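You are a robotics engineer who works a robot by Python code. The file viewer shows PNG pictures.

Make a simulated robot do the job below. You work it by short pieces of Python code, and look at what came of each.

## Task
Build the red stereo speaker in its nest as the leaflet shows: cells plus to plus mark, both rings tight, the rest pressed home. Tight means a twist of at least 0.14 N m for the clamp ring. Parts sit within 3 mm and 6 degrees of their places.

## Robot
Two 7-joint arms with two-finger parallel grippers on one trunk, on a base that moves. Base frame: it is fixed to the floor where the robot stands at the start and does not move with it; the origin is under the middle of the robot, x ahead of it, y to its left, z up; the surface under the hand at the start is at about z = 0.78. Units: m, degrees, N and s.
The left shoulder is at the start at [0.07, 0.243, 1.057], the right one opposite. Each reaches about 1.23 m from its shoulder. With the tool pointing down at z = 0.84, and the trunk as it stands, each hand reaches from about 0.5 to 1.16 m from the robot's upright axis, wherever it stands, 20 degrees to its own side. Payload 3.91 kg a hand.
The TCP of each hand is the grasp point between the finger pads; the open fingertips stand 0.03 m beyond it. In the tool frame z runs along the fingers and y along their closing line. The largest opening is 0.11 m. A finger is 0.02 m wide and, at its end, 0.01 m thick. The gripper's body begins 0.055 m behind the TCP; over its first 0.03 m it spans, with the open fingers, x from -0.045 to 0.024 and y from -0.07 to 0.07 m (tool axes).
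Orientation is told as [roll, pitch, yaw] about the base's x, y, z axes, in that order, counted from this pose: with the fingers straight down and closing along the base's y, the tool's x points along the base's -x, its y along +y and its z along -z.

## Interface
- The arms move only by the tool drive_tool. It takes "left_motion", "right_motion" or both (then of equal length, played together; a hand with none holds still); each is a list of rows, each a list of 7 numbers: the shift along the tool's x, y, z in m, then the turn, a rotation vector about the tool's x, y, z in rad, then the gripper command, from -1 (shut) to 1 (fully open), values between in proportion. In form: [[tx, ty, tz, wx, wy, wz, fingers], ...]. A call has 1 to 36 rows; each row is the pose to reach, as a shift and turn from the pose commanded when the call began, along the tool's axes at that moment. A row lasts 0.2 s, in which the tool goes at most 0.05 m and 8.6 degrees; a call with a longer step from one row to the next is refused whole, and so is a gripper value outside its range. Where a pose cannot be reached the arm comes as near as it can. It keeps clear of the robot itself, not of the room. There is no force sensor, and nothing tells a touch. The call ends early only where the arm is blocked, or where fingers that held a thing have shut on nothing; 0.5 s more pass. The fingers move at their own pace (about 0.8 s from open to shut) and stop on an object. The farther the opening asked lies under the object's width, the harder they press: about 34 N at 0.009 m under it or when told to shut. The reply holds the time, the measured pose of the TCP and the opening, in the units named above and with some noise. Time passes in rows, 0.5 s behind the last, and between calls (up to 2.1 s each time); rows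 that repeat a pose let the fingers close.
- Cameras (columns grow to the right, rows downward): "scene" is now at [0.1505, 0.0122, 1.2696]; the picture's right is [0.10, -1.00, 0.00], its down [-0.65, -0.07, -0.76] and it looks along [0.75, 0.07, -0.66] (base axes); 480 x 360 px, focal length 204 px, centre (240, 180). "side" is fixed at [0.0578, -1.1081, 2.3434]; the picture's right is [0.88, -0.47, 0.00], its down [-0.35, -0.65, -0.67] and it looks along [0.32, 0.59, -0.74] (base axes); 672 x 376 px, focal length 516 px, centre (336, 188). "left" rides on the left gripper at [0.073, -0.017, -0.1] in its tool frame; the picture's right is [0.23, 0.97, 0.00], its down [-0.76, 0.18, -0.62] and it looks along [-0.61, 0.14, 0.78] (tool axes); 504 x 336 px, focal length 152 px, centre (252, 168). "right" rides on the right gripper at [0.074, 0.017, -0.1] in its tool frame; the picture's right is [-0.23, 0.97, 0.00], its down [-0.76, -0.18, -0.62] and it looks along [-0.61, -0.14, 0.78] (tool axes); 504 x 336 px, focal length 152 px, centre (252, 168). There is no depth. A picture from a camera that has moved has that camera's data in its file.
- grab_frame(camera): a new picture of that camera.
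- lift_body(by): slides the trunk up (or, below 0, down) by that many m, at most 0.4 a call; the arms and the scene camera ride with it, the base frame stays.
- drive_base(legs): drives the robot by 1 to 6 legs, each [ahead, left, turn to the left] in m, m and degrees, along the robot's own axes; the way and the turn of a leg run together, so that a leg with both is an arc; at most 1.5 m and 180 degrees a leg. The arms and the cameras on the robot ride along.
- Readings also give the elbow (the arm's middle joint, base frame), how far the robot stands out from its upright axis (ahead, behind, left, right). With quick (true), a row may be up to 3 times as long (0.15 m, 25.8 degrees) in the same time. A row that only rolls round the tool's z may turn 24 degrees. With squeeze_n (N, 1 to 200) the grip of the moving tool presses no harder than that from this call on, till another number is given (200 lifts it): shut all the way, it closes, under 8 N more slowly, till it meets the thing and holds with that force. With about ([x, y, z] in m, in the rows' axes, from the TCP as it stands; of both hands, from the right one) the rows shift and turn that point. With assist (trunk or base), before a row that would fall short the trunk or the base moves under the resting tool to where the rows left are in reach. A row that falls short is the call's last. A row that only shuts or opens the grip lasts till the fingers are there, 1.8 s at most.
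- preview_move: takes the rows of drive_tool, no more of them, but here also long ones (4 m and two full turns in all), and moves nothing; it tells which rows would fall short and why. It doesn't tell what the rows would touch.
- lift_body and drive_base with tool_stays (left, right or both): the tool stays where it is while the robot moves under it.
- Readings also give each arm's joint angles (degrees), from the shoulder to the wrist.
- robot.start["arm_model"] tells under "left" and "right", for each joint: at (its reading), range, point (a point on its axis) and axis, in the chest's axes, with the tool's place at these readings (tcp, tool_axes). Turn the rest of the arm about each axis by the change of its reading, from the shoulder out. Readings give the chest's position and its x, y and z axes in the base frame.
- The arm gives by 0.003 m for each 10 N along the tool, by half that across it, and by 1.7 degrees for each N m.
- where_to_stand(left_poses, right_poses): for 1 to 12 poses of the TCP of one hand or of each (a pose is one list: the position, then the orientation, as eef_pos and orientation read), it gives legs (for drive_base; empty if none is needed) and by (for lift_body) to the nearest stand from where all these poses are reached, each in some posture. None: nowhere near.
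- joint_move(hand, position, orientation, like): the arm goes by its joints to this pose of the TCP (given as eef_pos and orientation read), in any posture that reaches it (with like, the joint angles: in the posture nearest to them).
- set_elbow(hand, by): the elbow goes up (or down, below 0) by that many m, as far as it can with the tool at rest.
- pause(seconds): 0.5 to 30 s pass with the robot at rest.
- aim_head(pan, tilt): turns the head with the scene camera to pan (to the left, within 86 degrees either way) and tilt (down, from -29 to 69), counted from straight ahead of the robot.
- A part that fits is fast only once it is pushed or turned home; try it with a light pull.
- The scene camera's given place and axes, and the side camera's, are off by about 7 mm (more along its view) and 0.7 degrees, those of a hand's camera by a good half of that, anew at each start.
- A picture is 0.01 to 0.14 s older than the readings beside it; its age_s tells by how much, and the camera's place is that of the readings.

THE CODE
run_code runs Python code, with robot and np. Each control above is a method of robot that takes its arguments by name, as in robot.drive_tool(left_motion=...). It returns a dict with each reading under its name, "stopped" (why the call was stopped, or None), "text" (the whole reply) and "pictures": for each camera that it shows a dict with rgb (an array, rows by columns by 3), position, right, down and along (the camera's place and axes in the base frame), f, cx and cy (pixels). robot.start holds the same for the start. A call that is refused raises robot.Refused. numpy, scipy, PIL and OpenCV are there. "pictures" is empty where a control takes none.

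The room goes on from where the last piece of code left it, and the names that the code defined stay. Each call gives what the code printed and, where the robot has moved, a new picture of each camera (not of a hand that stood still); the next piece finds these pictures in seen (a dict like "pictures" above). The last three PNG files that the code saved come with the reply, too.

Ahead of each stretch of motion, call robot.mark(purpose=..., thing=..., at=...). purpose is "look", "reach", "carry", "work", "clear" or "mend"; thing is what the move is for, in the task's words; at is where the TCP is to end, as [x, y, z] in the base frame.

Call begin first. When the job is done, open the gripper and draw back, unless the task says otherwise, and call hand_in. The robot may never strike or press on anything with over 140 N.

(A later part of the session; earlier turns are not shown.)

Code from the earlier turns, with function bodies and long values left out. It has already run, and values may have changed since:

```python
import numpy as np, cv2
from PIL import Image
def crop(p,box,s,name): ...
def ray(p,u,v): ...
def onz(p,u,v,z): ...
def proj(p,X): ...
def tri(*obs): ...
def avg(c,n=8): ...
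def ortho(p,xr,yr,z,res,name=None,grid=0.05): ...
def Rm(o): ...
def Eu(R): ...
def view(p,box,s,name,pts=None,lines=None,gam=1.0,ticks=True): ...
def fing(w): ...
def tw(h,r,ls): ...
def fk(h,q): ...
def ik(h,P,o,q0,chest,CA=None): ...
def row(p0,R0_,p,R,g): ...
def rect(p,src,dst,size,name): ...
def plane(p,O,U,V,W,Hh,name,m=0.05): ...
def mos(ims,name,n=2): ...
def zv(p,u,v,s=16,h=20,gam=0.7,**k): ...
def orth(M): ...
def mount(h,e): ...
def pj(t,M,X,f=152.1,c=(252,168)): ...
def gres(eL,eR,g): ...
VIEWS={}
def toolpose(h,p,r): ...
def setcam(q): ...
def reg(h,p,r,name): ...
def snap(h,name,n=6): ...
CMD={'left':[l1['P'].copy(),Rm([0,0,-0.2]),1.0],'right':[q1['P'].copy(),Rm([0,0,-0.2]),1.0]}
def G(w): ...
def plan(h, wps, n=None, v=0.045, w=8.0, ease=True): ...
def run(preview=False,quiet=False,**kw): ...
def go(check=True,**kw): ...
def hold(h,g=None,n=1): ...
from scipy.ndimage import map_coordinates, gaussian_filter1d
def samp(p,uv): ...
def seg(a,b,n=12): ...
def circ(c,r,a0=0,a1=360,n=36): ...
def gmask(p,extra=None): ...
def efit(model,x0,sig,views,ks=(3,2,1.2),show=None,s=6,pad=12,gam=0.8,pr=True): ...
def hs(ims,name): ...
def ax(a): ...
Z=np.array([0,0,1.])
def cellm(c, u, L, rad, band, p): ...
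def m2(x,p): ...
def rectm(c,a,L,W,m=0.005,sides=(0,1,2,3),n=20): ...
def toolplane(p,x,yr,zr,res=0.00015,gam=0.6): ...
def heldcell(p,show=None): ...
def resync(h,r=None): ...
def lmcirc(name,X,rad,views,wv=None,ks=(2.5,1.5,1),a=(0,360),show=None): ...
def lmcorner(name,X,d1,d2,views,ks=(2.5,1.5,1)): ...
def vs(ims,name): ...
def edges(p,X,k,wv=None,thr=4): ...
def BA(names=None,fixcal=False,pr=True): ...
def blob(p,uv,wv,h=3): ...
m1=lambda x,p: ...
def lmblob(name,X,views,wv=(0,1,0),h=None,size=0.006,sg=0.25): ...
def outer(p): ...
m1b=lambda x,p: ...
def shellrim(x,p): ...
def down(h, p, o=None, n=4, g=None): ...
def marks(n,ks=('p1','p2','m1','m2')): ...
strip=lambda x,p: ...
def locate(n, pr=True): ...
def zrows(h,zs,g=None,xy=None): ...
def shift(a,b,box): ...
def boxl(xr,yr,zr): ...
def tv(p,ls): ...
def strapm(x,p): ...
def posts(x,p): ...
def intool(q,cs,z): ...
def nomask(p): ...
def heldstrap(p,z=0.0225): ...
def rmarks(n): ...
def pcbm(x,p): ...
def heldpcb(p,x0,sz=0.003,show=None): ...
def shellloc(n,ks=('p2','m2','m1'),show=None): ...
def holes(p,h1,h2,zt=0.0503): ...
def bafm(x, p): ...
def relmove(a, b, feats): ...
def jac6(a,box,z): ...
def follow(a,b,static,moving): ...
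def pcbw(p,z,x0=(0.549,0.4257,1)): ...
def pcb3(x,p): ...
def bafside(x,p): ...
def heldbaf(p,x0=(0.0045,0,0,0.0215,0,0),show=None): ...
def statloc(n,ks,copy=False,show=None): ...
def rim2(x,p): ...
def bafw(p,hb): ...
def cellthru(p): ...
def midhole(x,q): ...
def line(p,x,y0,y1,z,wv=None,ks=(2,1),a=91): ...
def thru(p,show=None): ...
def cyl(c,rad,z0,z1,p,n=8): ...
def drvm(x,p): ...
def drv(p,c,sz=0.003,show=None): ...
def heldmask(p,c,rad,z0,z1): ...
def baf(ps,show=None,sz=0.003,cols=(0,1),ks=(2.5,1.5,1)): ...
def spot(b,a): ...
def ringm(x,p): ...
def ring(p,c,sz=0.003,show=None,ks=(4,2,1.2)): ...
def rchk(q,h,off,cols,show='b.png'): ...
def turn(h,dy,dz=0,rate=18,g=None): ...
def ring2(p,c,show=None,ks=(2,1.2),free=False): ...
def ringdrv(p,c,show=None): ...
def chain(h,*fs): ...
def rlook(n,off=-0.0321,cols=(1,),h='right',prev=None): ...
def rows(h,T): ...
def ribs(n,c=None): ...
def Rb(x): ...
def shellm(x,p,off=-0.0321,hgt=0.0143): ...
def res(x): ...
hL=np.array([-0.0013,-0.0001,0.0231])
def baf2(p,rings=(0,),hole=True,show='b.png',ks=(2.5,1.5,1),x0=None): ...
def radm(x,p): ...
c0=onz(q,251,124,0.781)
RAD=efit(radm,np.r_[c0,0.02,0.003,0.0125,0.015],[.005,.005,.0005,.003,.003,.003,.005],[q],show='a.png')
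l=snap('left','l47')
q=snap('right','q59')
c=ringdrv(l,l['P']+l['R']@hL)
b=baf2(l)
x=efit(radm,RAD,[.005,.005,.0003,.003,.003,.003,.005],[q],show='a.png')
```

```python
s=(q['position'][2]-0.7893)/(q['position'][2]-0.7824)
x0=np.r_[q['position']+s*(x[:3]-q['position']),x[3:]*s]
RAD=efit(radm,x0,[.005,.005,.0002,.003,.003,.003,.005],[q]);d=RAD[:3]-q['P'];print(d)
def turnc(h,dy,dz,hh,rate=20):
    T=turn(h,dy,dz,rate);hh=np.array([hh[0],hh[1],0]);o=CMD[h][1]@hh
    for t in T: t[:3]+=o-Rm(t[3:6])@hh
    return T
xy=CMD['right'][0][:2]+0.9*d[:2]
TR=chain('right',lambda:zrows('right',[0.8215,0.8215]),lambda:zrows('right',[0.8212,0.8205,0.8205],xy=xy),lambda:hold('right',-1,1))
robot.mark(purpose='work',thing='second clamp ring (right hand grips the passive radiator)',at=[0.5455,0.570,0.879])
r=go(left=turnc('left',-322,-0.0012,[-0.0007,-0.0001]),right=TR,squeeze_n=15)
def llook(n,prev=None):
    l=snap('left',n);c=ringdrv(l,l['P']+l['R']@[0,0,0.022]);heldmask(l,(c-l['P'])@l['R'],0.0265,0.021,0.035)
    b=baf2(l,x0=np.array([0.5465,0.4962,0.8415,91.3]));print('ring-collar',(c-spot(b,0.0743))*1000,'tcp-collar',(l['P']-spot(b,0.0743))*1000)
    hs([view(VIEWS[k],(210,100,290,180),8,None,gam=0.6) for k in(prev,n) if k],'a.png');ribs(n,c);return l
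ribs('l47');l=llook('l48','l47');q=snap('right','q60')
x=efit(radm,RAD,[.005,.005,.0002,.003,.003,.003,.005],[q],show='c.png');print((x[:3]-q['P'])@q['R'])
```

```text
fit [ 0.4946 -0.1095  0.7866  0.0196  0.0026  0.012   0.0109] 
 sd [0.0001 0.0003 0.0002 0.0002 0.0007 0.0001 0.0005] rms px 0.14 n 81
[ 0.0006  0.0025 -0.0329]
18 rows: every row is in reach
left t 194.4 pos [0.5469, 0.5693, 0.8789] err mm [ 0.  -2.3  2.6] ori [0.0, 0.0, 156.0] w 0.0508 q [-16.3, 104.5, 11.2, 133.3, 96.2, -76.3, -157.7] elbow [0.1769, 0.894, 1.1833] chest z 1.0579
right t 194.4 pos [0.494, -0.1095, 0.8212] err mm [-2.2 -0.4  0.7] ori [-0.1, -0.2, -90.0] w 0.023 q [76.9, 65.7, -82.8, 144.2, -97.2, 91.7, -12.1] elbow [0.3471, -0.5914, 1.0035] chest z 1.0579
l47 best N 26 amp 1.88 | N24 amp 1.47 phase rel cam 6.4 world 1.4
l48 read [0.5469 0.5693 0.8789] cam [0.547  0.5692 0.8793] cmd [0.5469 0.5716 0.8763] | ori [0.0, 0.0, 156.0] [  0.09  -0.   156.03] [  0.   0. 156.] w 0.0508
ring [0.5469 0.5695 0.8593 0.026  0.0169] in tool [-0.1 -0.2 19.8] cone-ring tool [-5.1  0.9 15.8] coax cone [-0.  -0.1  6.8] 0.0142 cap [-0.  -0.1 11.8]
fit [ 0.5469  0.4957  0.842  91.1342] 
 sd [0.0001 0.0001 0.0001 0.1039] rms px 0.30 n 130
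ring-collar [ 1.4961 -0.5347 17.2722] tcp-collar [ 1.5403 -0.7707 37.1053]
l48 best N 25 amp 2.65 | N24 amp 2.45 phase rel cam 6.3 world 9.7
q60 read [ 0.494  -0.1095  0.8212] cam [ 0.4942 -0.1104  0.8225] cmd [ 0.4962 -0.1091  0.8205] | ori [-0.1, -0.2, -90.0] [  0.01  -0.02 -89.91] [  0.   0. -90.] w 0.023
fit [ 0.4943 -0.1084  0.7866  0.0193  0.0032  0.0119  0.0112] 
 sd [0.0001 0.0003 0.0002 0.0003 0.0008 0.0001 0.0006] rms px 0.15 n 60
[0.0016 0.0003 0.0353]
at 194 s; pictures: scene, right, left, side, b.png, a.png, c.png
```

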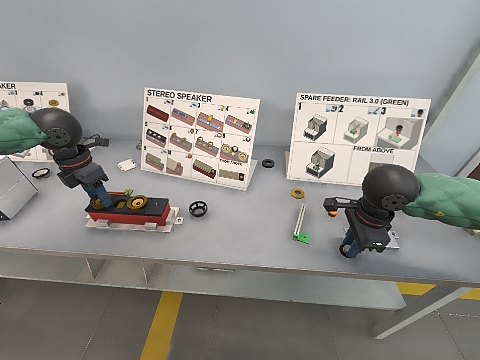

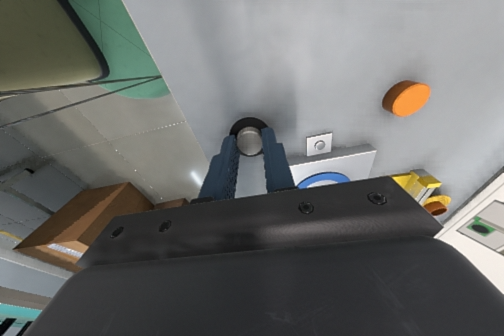

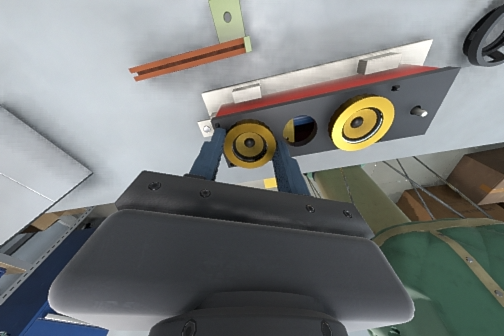

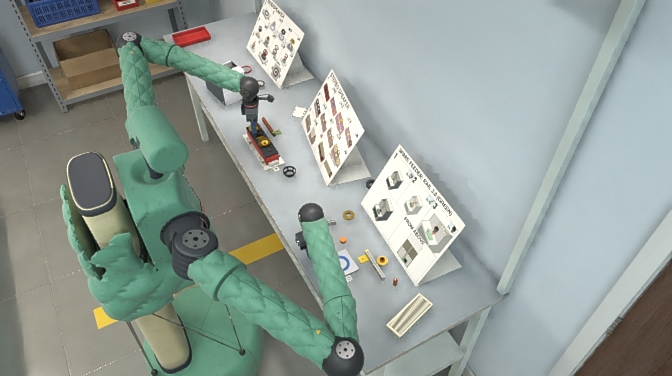

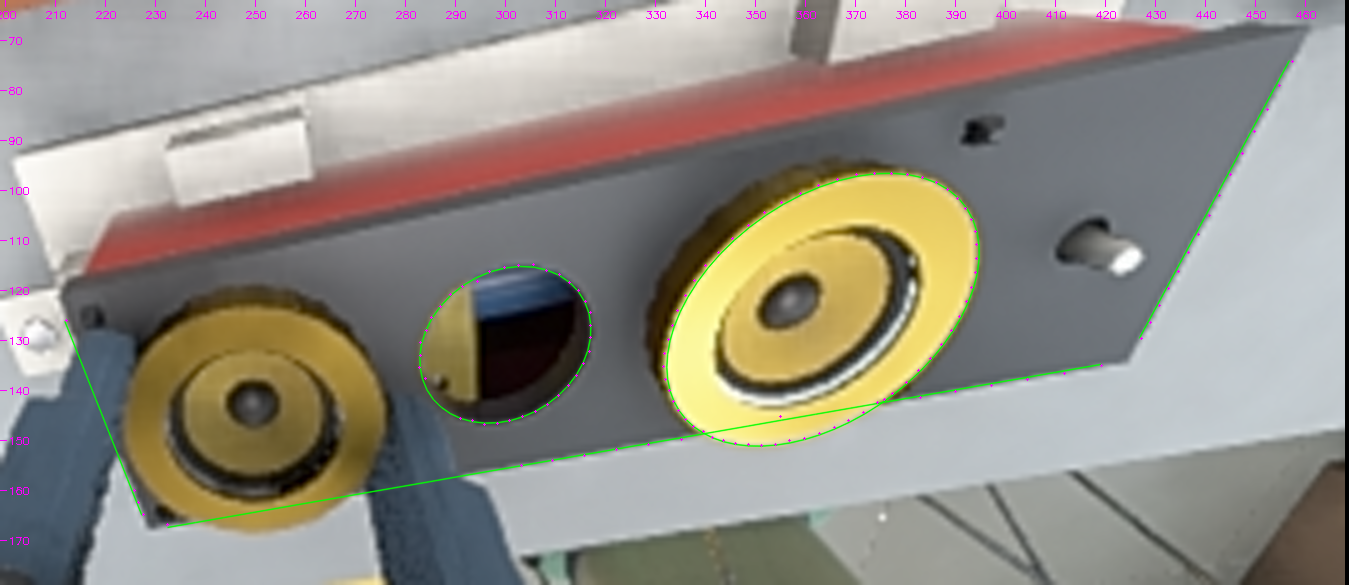

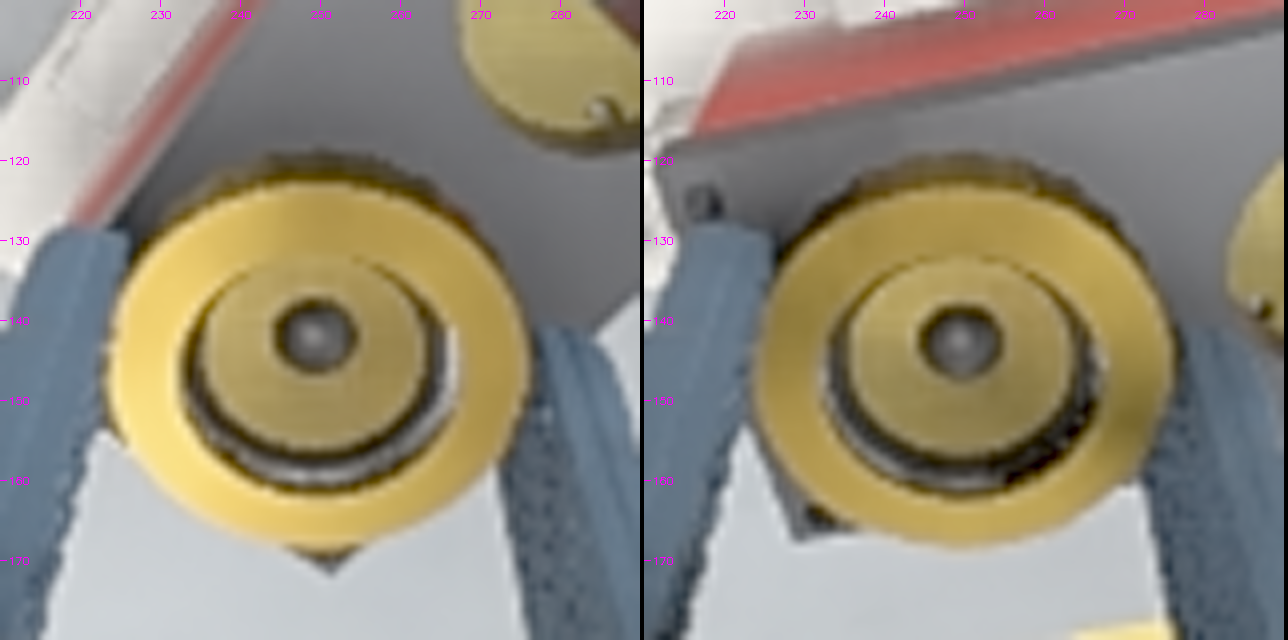

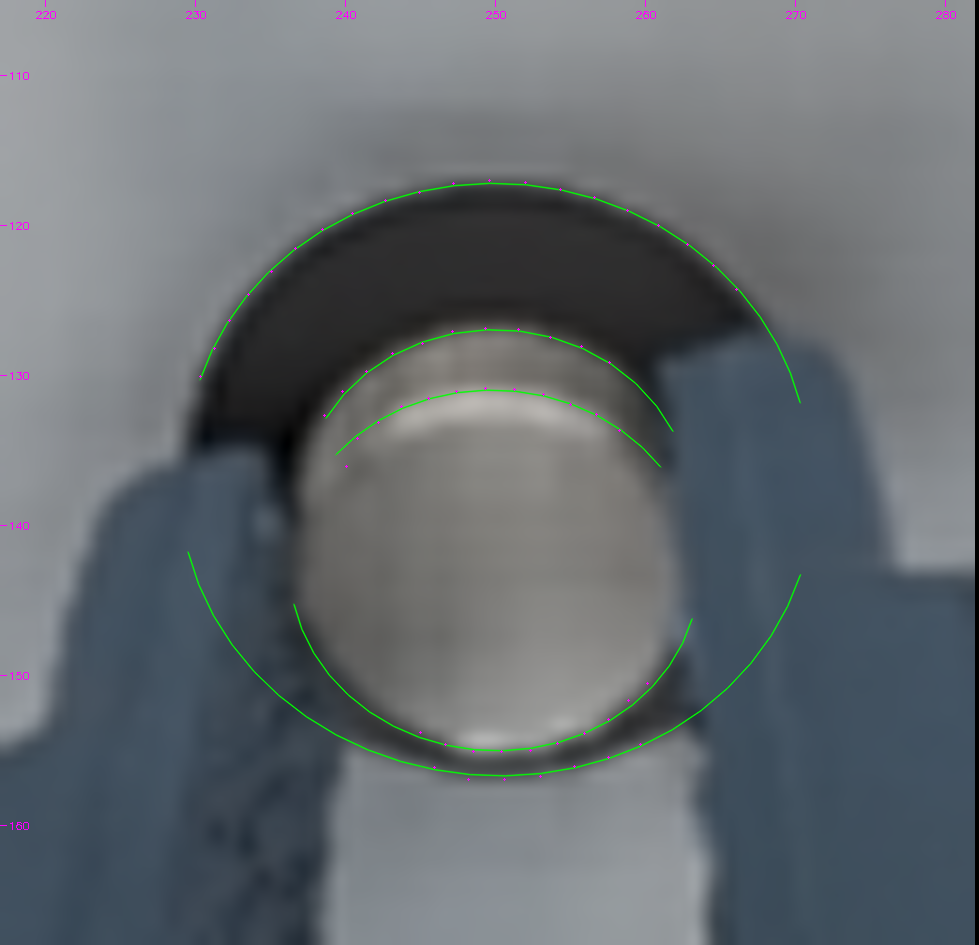

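```python
hRad=(x[:3]-q['P'])@q['R'];RAD=x
robot.mark(purpose='work',thing='second clamp ring',at=[0.5465,0.570,0.881])
T=chain('left',lambda:zrows('left',[0.8785]),lambda:hold('left',G(0.058),1),lambda:turn('left',320,0.003,rate=23))
r=go(left=T)
l=llook('l49','l47')
```

```text
17 rows: every row is in reach
left t 198.4 pos [0.5453, 0.5702, 0.8802] err mm [-1.6 -1.4 -1.3] ori [0.3, 0.0, 116.2] w 0.0575 q [-12.4, 127.1, -4.3, 133.4, 107.5, -52.9, 156.7] elbow [0.2062, 0.8034, 1.3681] chest z 1.0577
l49 read [0.5453 0.5702 0.8802] cam [0.5452 0.5702 0.8815] cmd [0.5469 0.5716 0.8815] | ori [0.3, 0.0, 116.2] [  0.23  -0.05 116.12] [  0.   0. 116.] w 0.0575
ring [0.546  0.5686 0.8577 0.026  0.0174] in tool [ 1.8 -0.  23.2] cone-ring tool [-4.   0.4 13.5] coax cone [-0.1 -0.3  6.2] 0.0144 cap [-0.  -0.2 11.2]
fit [ 0.5468  0.4951  0.8415 91.491 ] 
 sd [0.0001 0.0001 0.0002 0.0906] rms px 0.20 n 95
ring-collar [ 1.0635 -0.7823 16.1945] tcp-collar [ 0.3531  0.8177 39.3785]
l49 best N 25 amp 2.71 | N24 amp 2.52 phase rel cam 1.0 world 10.2
at 198 s; pictures: scene, left, side, b.png, a.png
```

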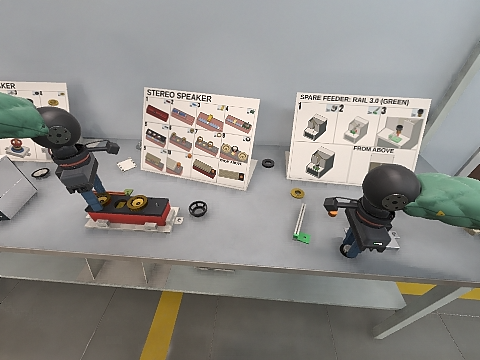

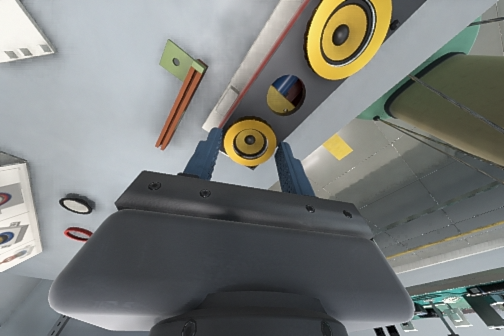

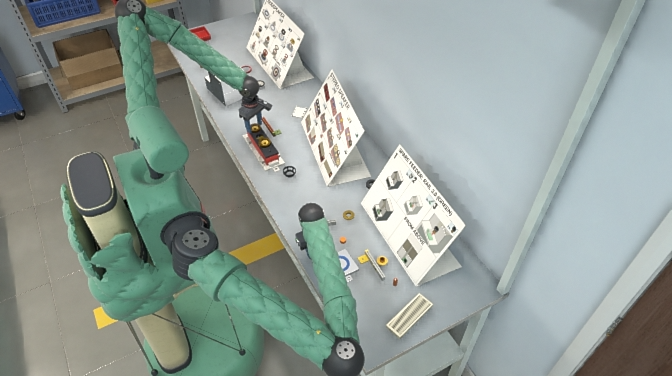

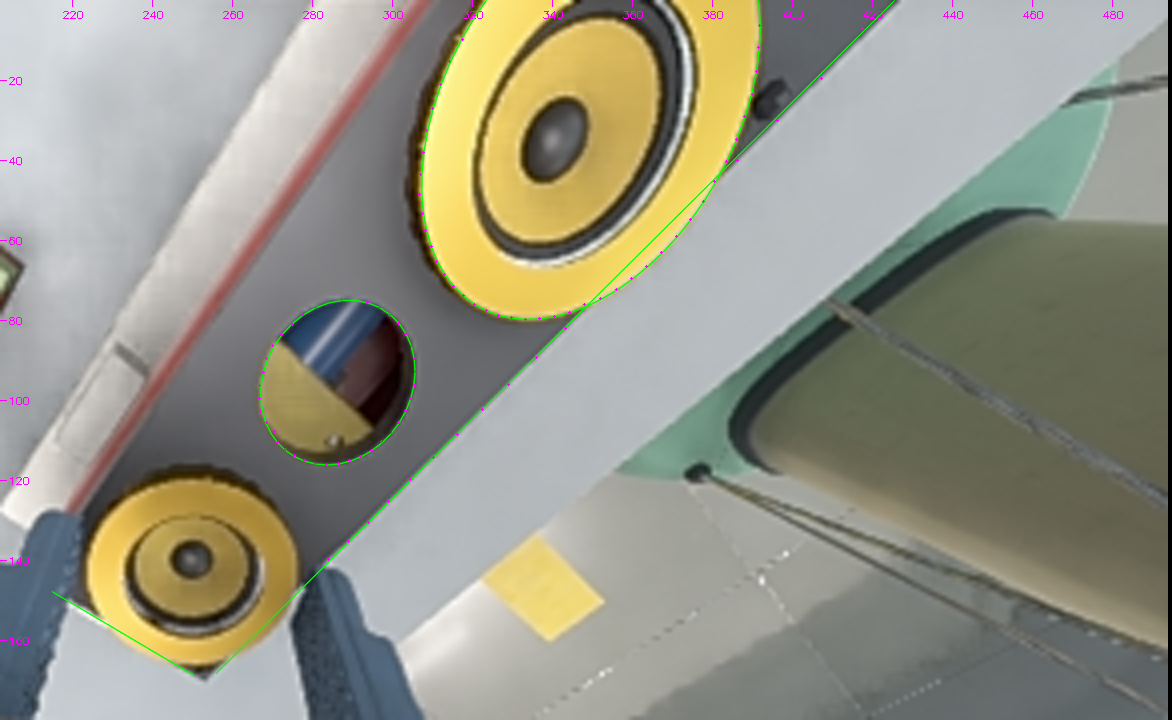

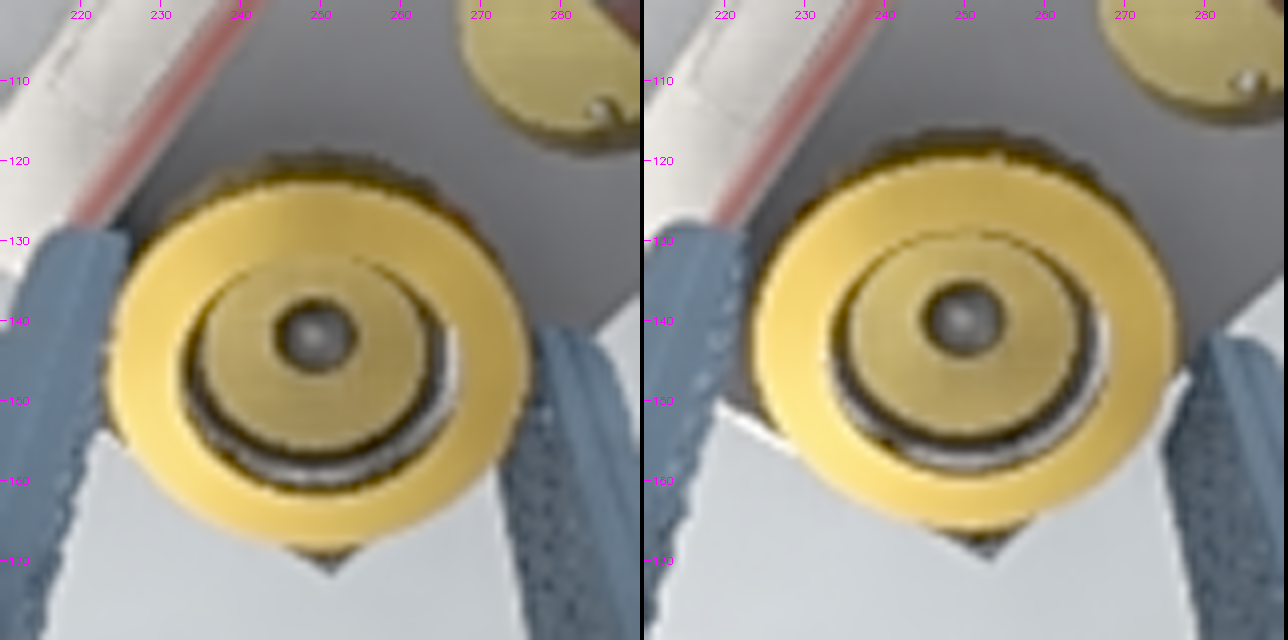

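```python
T=chain('left',lambda:zrows('left',[0.880],xy=[0.5475,0.5703]),lambda:hold('left',-1,1),lambda:turn('left',-320,-0.0017,rate=20))
r=go(left=T,squeeze_n=18)
l=llook('l50','l48')
```

```text
19 rows: every row is in reach
left t 202.7 pos [0.5453, 0.5704, 0.8783] err mm [-2.2  0.1  0. ] ori [0.0, -0.4, 155.8] w 0.0507 q [-16.6, 104.6, 11.5, 133.4, 96.3, -76.5, -157.8] elbow [0.1778, 0.8949, 1.1854] chest z 1.0584
l50 read [0.5453 0.5704 0.8783] cam [0.5458 0.571  0.8796] cmd [0.5475 0.5703 0.8783] | ori [0.0, -0.4, 155.8] [ -0.09  -0.27 155.69] [  0.   0. 156.] w 0.0507
ring [0.5477 0.5701 0.8596 0.026  0.0168] in tool [ 2.3 -0.3 19.4] cone-ring tool [-5.1  0.8 15.3] coax cone [-0.  -0.2  6. ] 0.0142 cap [ 0.  -0.1 10.8]
fit [ 0.5464  0.4965  0.842  90.8   ] 
 sd [0.0001 0.0001 0.0001 0.1014] rms px 0.28 n 132
ring-collar [ 2.3002 -0.6627 17.557 ] tcp-collar [ 0.1587 -0.0525 36.9565]
l50 best N 26 amp 4.38 | N24 amp 3.74 phase rel cam 6.2 world 9.3
at 203 s; pictures: scene, left, side, b.png, a.png
```

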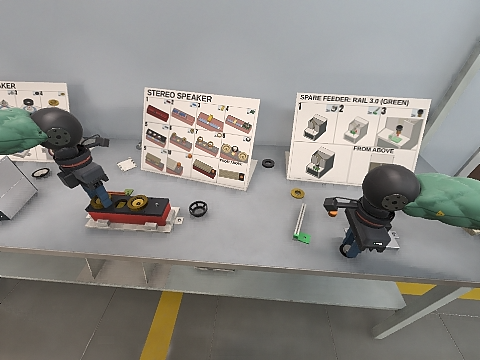

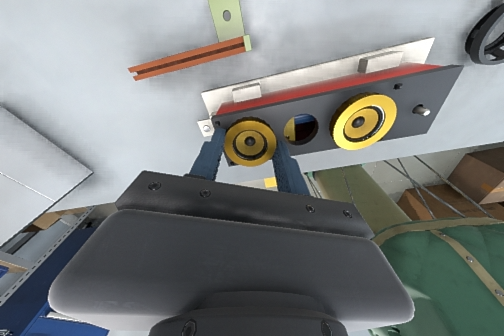

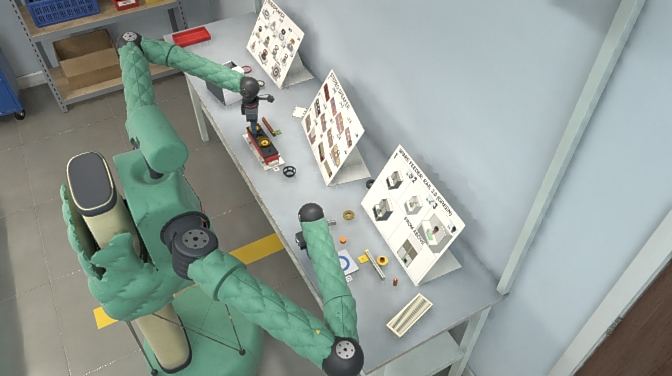

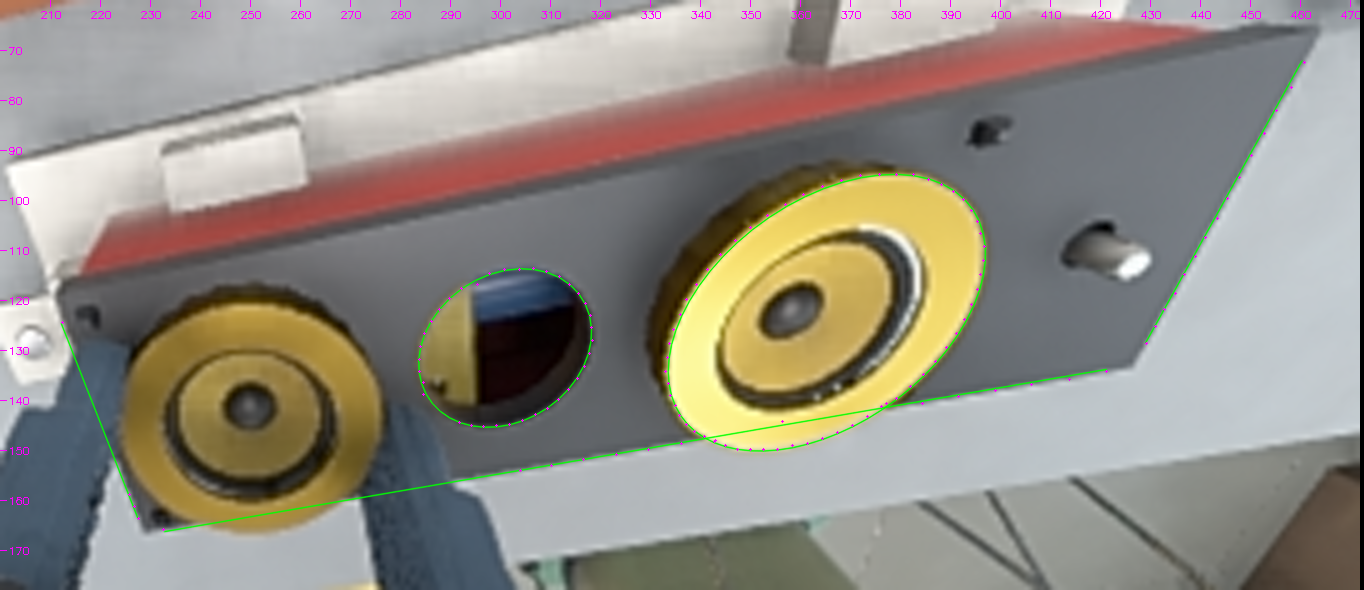

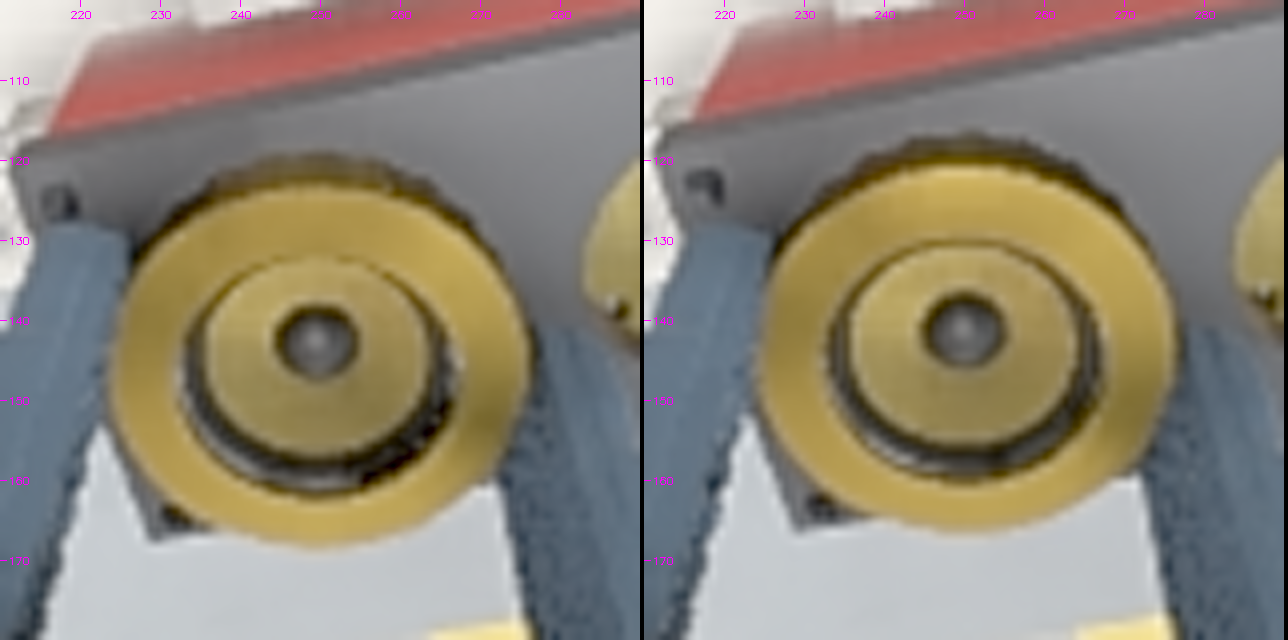

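```python
T=chain('left',lambda:hold('left',G(0.058),1),lambda:turn('left',300,0.001,rate=23))
r=go(left=T)
l=llook('l51','l49')
```

```text
16 rows: every row is in reach
left t 206.7 pos [0.5467, 0.5683, 0.8789] err mm [-0.8 -2.  -0.4] ori [0.2, -0.1, 96.2] w 0.0579 q [-13.0, 124.4, -2.4, 133.4, 105.5, -55.5, 138.3] elbow [0.2063, 0.8203, 1.3466] chest z 1.0573
l51 read [0.5467 0.5683 0.8789] cam [0.547  0.57   0.8786] cmd [0.5475 0.5703 0.8793] | ori [0.2, -0.1, 96.2] [ 0.2  -0.02 96.23] [ 0.  0. 96.] w 0.0579
ring [0.546  0.5707 0.857  0.026  0.0173] in tool [-1.7  0.6 21.8] cone-ring tool [-4.8  0.7 11.6] coax cone [-0.1 -0.2  3.4] 0.0143 cap [-0.  -0.2  8.3]
fit [ 0.5475  0.4973  0.8423 91.6528] 
 sd [0.0001 0.     0.0002 0.0775] rms px 0.19 n 99
ring-collar [ 0.5974 -0.8882 14.6577] tcp-collar [ 1.483  -2.4808 36.433 ]
l51 best N 25 amp 2.04 | N24 amp 1.87 phase rel cam 5.1 world 9.2
at 207 s; pictures: scene, left, side, b.png, a.png
```

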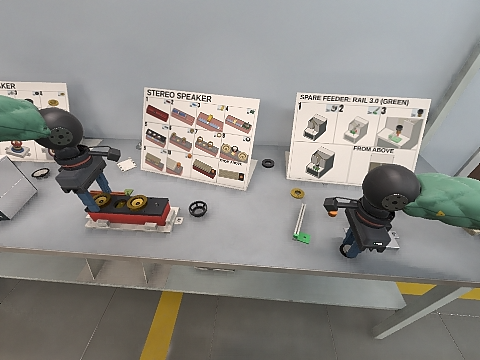

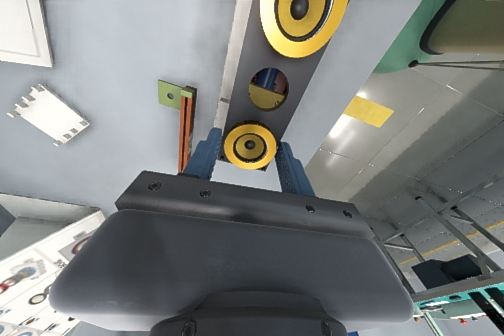

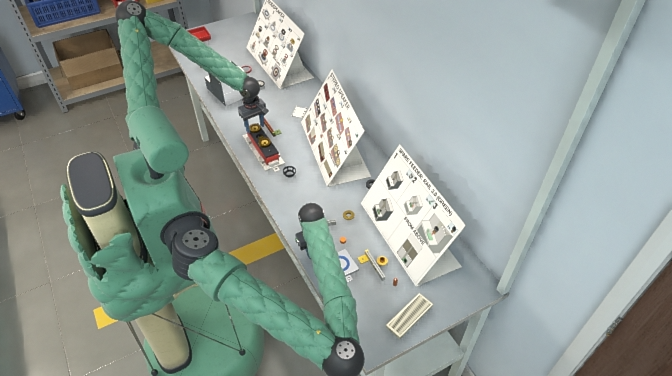

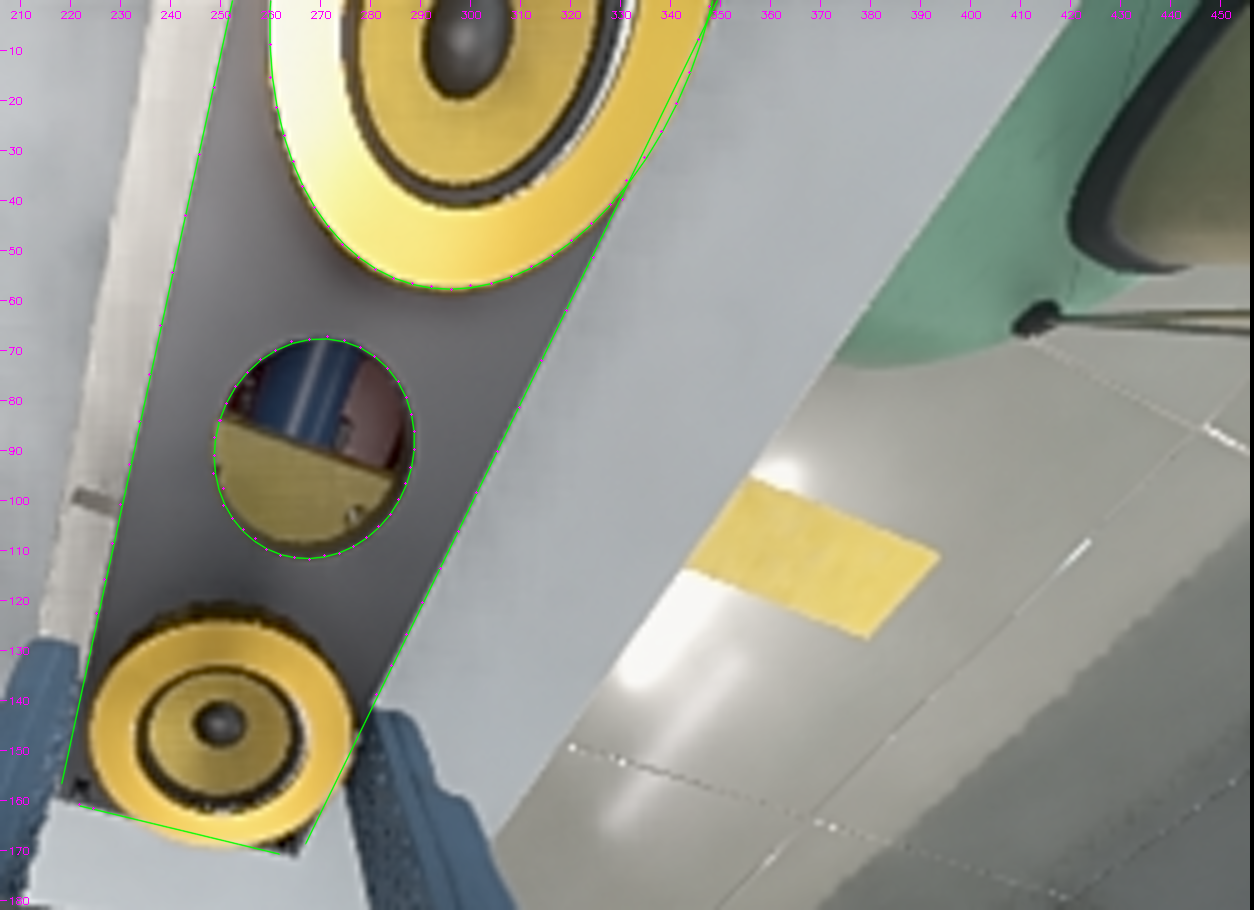

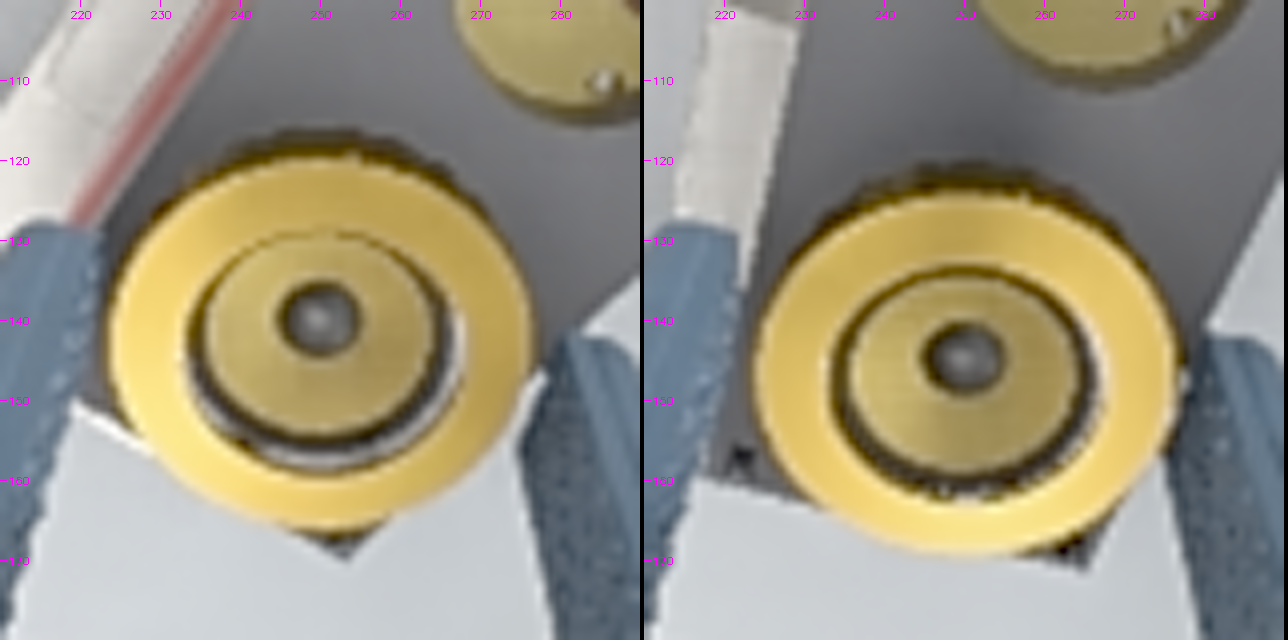

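```python
T=chain('left',lambda:zrows('left',[0.8793],xy=[0.5469,0.5716]),lambda:hold('left',-1,1),lambda:turn('left',-97.5,-0.0008,rate=15))
r=go(left=T,squeeze_n=18)
l=llook('l52','l51')
```

```text
10 rows: every row is in reach
left t 209.7 pos [0.5468, 0.5708, 0.8779] err mm [-0.1 -0.8 -0.6] ori [-0.2, 0.2, -0.8] w 0.0514 q [-12.6, 114.0, 2.6, 133.3, 100.5, -66.2, 43.6] elbow [0.1856, 0.8687, 1.2664] chest z 1.0574
l52 read [0.5468 0.5708 0.8779] cam [0.5464 0.571  0.8782] cmd [0.5469 0.5716 0.8785] | ori [-0.2, 0.2, -0.8] [-0.19  0.2  -0.96] [ 0.   0.  -1.5] w 0.0514
ring [0.5473 0.5709 0.8552 0.026  0.0173] in tool [-0.8  0.1 22.9] cone-ring tool [-4.1  1.1 11.1] coax cone [0.  0.1 3.8] 0.0144 cap [-0.   0.2  8.9]
fit [ 0.5487  0.4969  0.8415 90.6607] 
 sd [0.0001 0.0001 0.0002 0.1069] rms px 0.33 n 109
ring-collar [-0.5743 -0.2701 13.6326] tcp-collar [-1.2532 -0.2397 36.5234]
l52 best N 31 amp 1.43 | N24 amp 0.21 phase rel cam 14.8 world 11.1
at 210 s; pictures: scene, left, side, b.png, a.png
```

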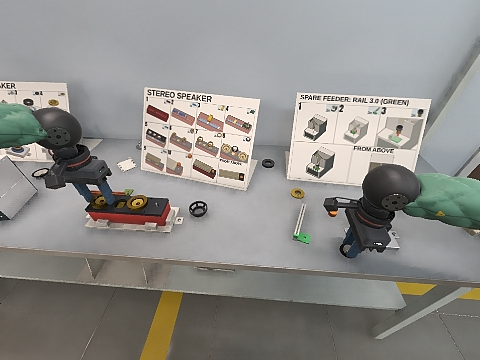

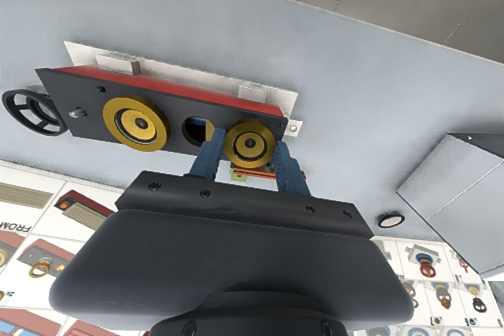

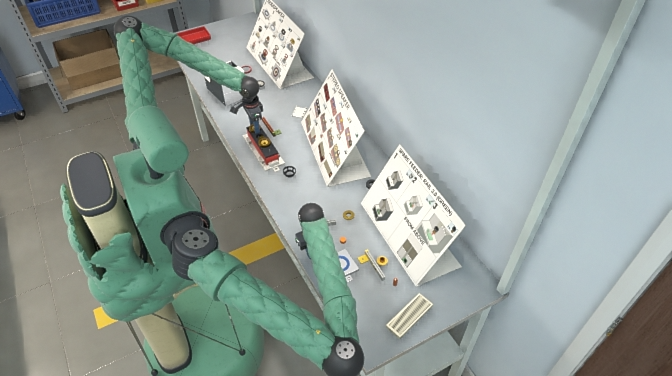

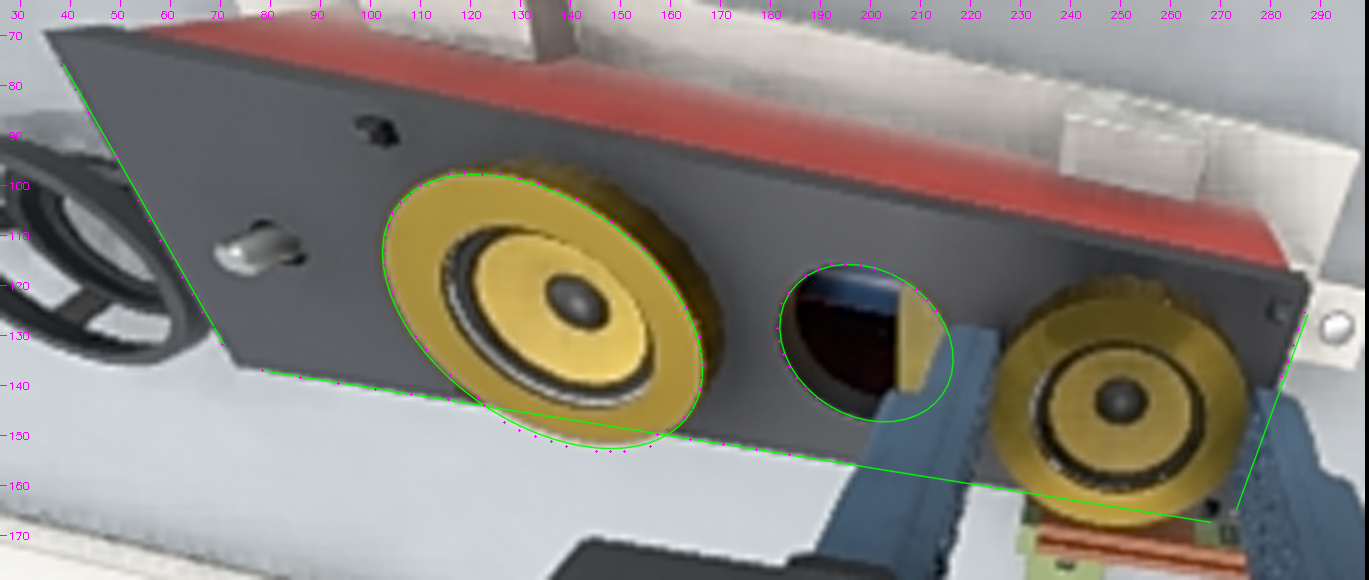

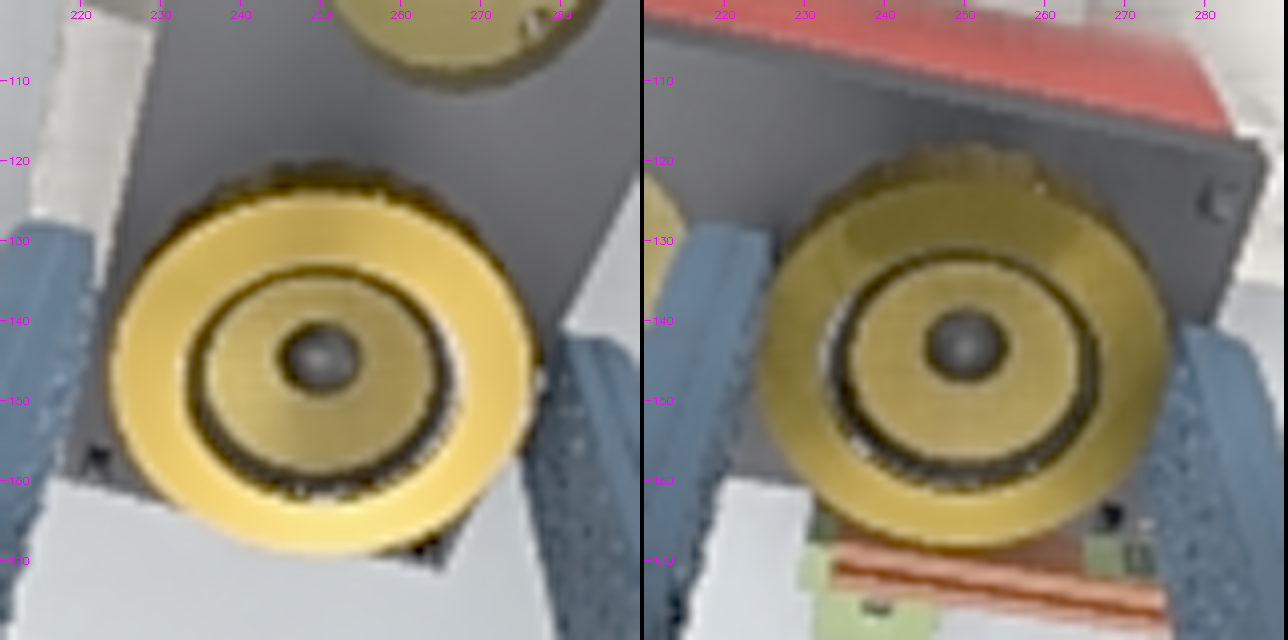

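```python
r=go(left=turn('left',-20,0,rate=8))
l=llook('l53','l52')
```

```text
4 rows: every row is in reach
left t 211.0 pos [0.5463, 0.5711, 0.8777] err mm [-0.6 -0.5 -0.8] ori [0.0, 0.0, -20.9] w 0.051 q [-12.7, 112.4, 3.5, 133.4, 99.5, -67.9, 24.1] elbow [0.1857, 0.8689, 1.2516] chest z 1.0572
l53 read [0.5463 0.5711 0.8777] cam [0.5451 0.5712 0.8803] cmd [0.5469 0.5716 0.8785] | ori [0.0, 0.0, -20.9] [ -0.     0.18 -21.03] [  0.    0.  -21.5] w 0.051
ring [0.5468 0.5706 0.8567 0.026  0.0174] in tool [-1.2 -0.2 22.3] cone-ring tool [-4.   1.2 11.1] coax cone [0.  0.2 3.9] 0.0144 cap [0.  0.1 8.9]
fit [ 0.5485  0.496   0.8416 90.1104] 
 sd [0.0001 0.0001 0.0002 0.1787] rms px 0.22 n 63
ring-collar [-1.5865  0.2658 15.0739] tcp-collar [-2.6336  0.8337 37.3988]
l53 best N 24 amp 1.61 | N24 amp 1.61 phase rel cam 10.1 world 1.3
at 211 s; pictures: scene, left, side, b.png, a.png
```

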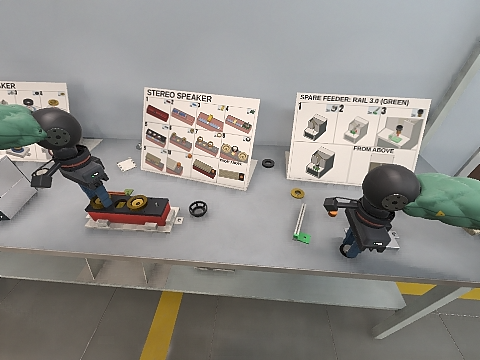

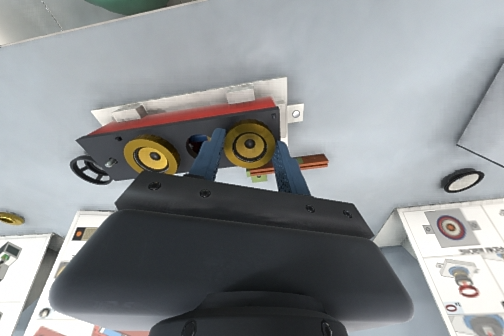

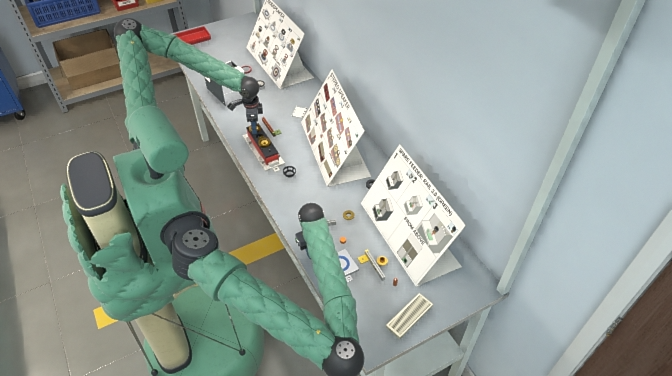

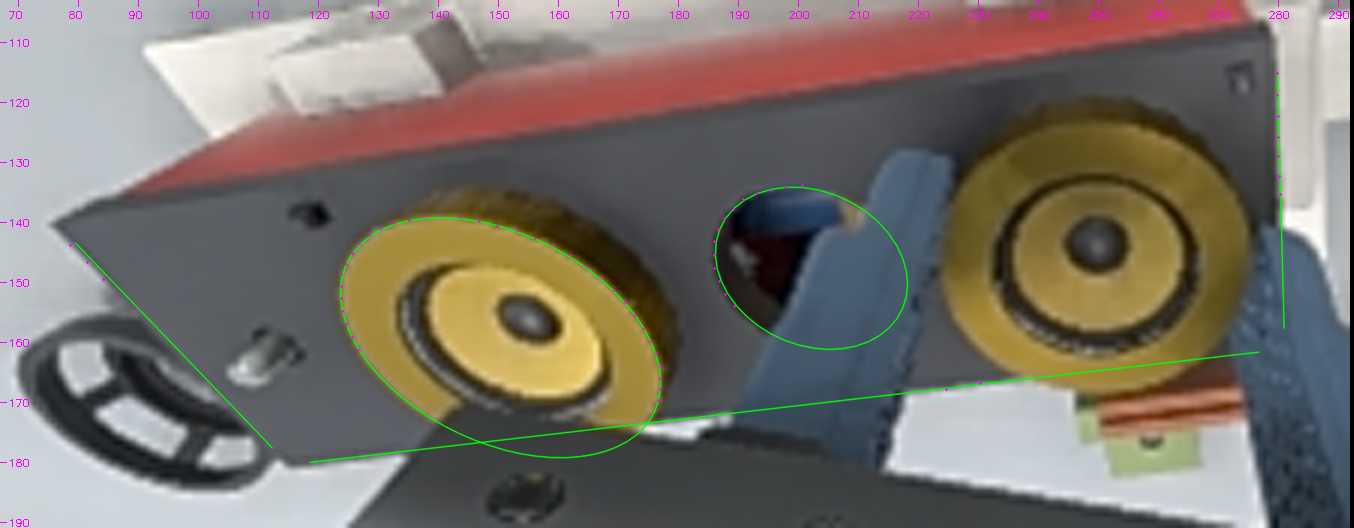

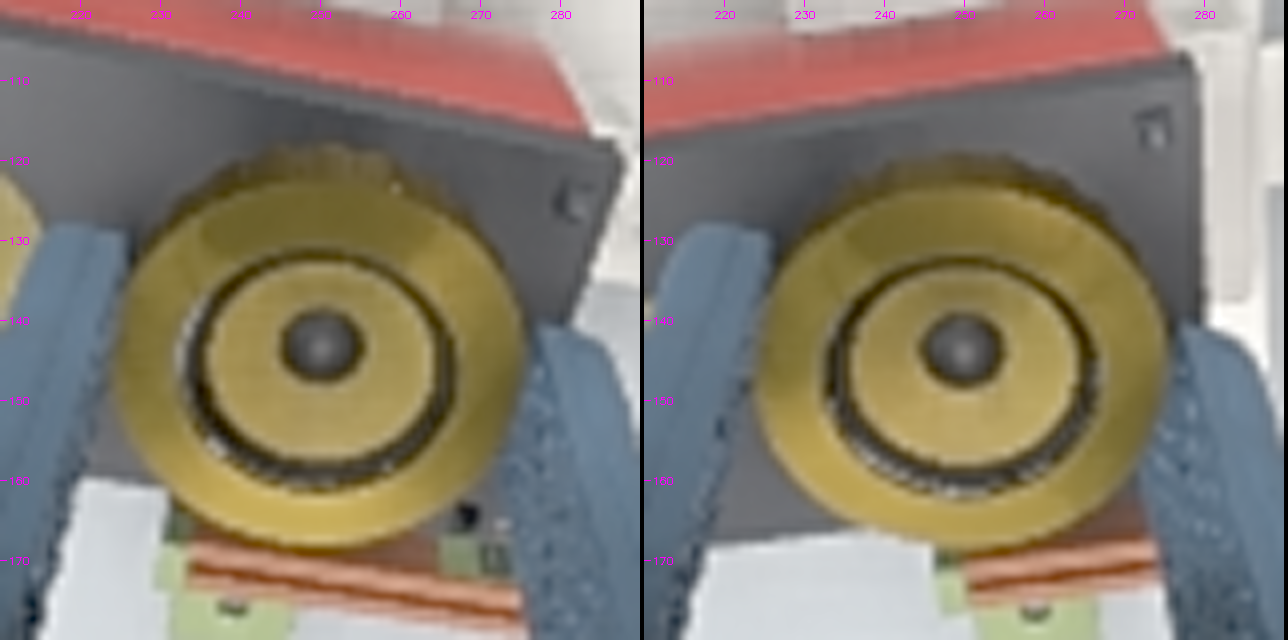

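```python
import io,contextlib
def ribs2(n):
    p=VIEWS[n]
    with contextlib.redirect_stdout(io.StringIO()): c=ringdrv(p,p['P']+p['R']@[0.000,0,0.022])
    a0=cyl(c,0.026,0,1,p)[1];A=a0+np.arange(-55,55,0.25);a=np.radians(A)
    rs=np.arange(0.020,0.031,0.0001)
    X=np.stack([c[0]+rs[:,None]*np.cos(a)[None],c[1]+rs[:,None]*np.sin(a)[None],c[2]-0.0095+0*rs[:,None]*a[None]],-1)
    I=samp(p,proj(p,X));o=[]
    for nm,ch in(('lum',[.3,.59,.11]),('yel',[.5,.5,-1]),('blue',[0,0,-1])):
        s=(I[(rs>0.0252)&(rs<0.0272)]@np.array(ch)).mean(0);s=s-gaussian_filter1d(s,30);w=np.hanning(len(s))
        f=(s*w*np.exp(-24j*(a-np.radians(a0)))).sum()/w.sum();rel=-np.degrees(np.angle(f))/24
        o.append('%s amp %.2f rel %.1f world %.1f'%(nm,abs(f),rel%15,(rel+a0)%15))
    print(n,'w',p['w'],' | '.join(o))
    J=I-I.min();return (255*np.clip(J/J.max()*1.3,0,1)).astype(np.uint8)
ims=[ribs2(n) for n in('l47','l48','l49','l50','l51','l52','l53')]
Image.fromarray(cv2.resize(np.vstack(ims),None,fx=2.5,fy=1.2)).save('c.png')
```

```text
l47 w 0.0509 lum amp 1.13 rel 6.5 world 1.5 | yel amp 0.61 rel 13.6 world 8.6 | blue amp 1.64 rel 13.8 world 8.9
l48 w 0.0508 lum amp 1.78 rel 6.4 world 9.7 | yel amp 0.51 rel 14.2 world 2.6 | blue amp 2.20 rel 13.9 world 2.3
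l49 w 0.0575 lum amp 1.86 rel 0.9 world 10.2 | yel amp 0.56 rel 7.8 world 2.0 | blue amp 2.32 rel 8.3 world 2.6
l50 w 0.0507 lum amp 2.82 rel 6.2 world 9.4 | yel amp 0.56 rel 13.3 world 1.4 | blue amp 3.28 rel 13.7 world 1.8
l51 w 0.0579 lum amp 1.47 rel 5.1 world 9.2 | yel amp 0.55 rel 12.4 world 1.5 | blue amp 1.91 rel 12.5 world 1.7
l52 w 0.0514 lum amp 0.34 rel 13.6 world 9.8 | yel amp 0.95 rel 12.5 world 8.8 | blue amp 0.50 rel 11.9 world 8.1
l53 w 0.051 lum amp 1.11 rel 10.2 world 1.4 | yel amp 0.75 rel 2.6 world 8.8 | blue amp 1.74 rel 2.6 world 8.9
at 211 s; pictures: c.png
```

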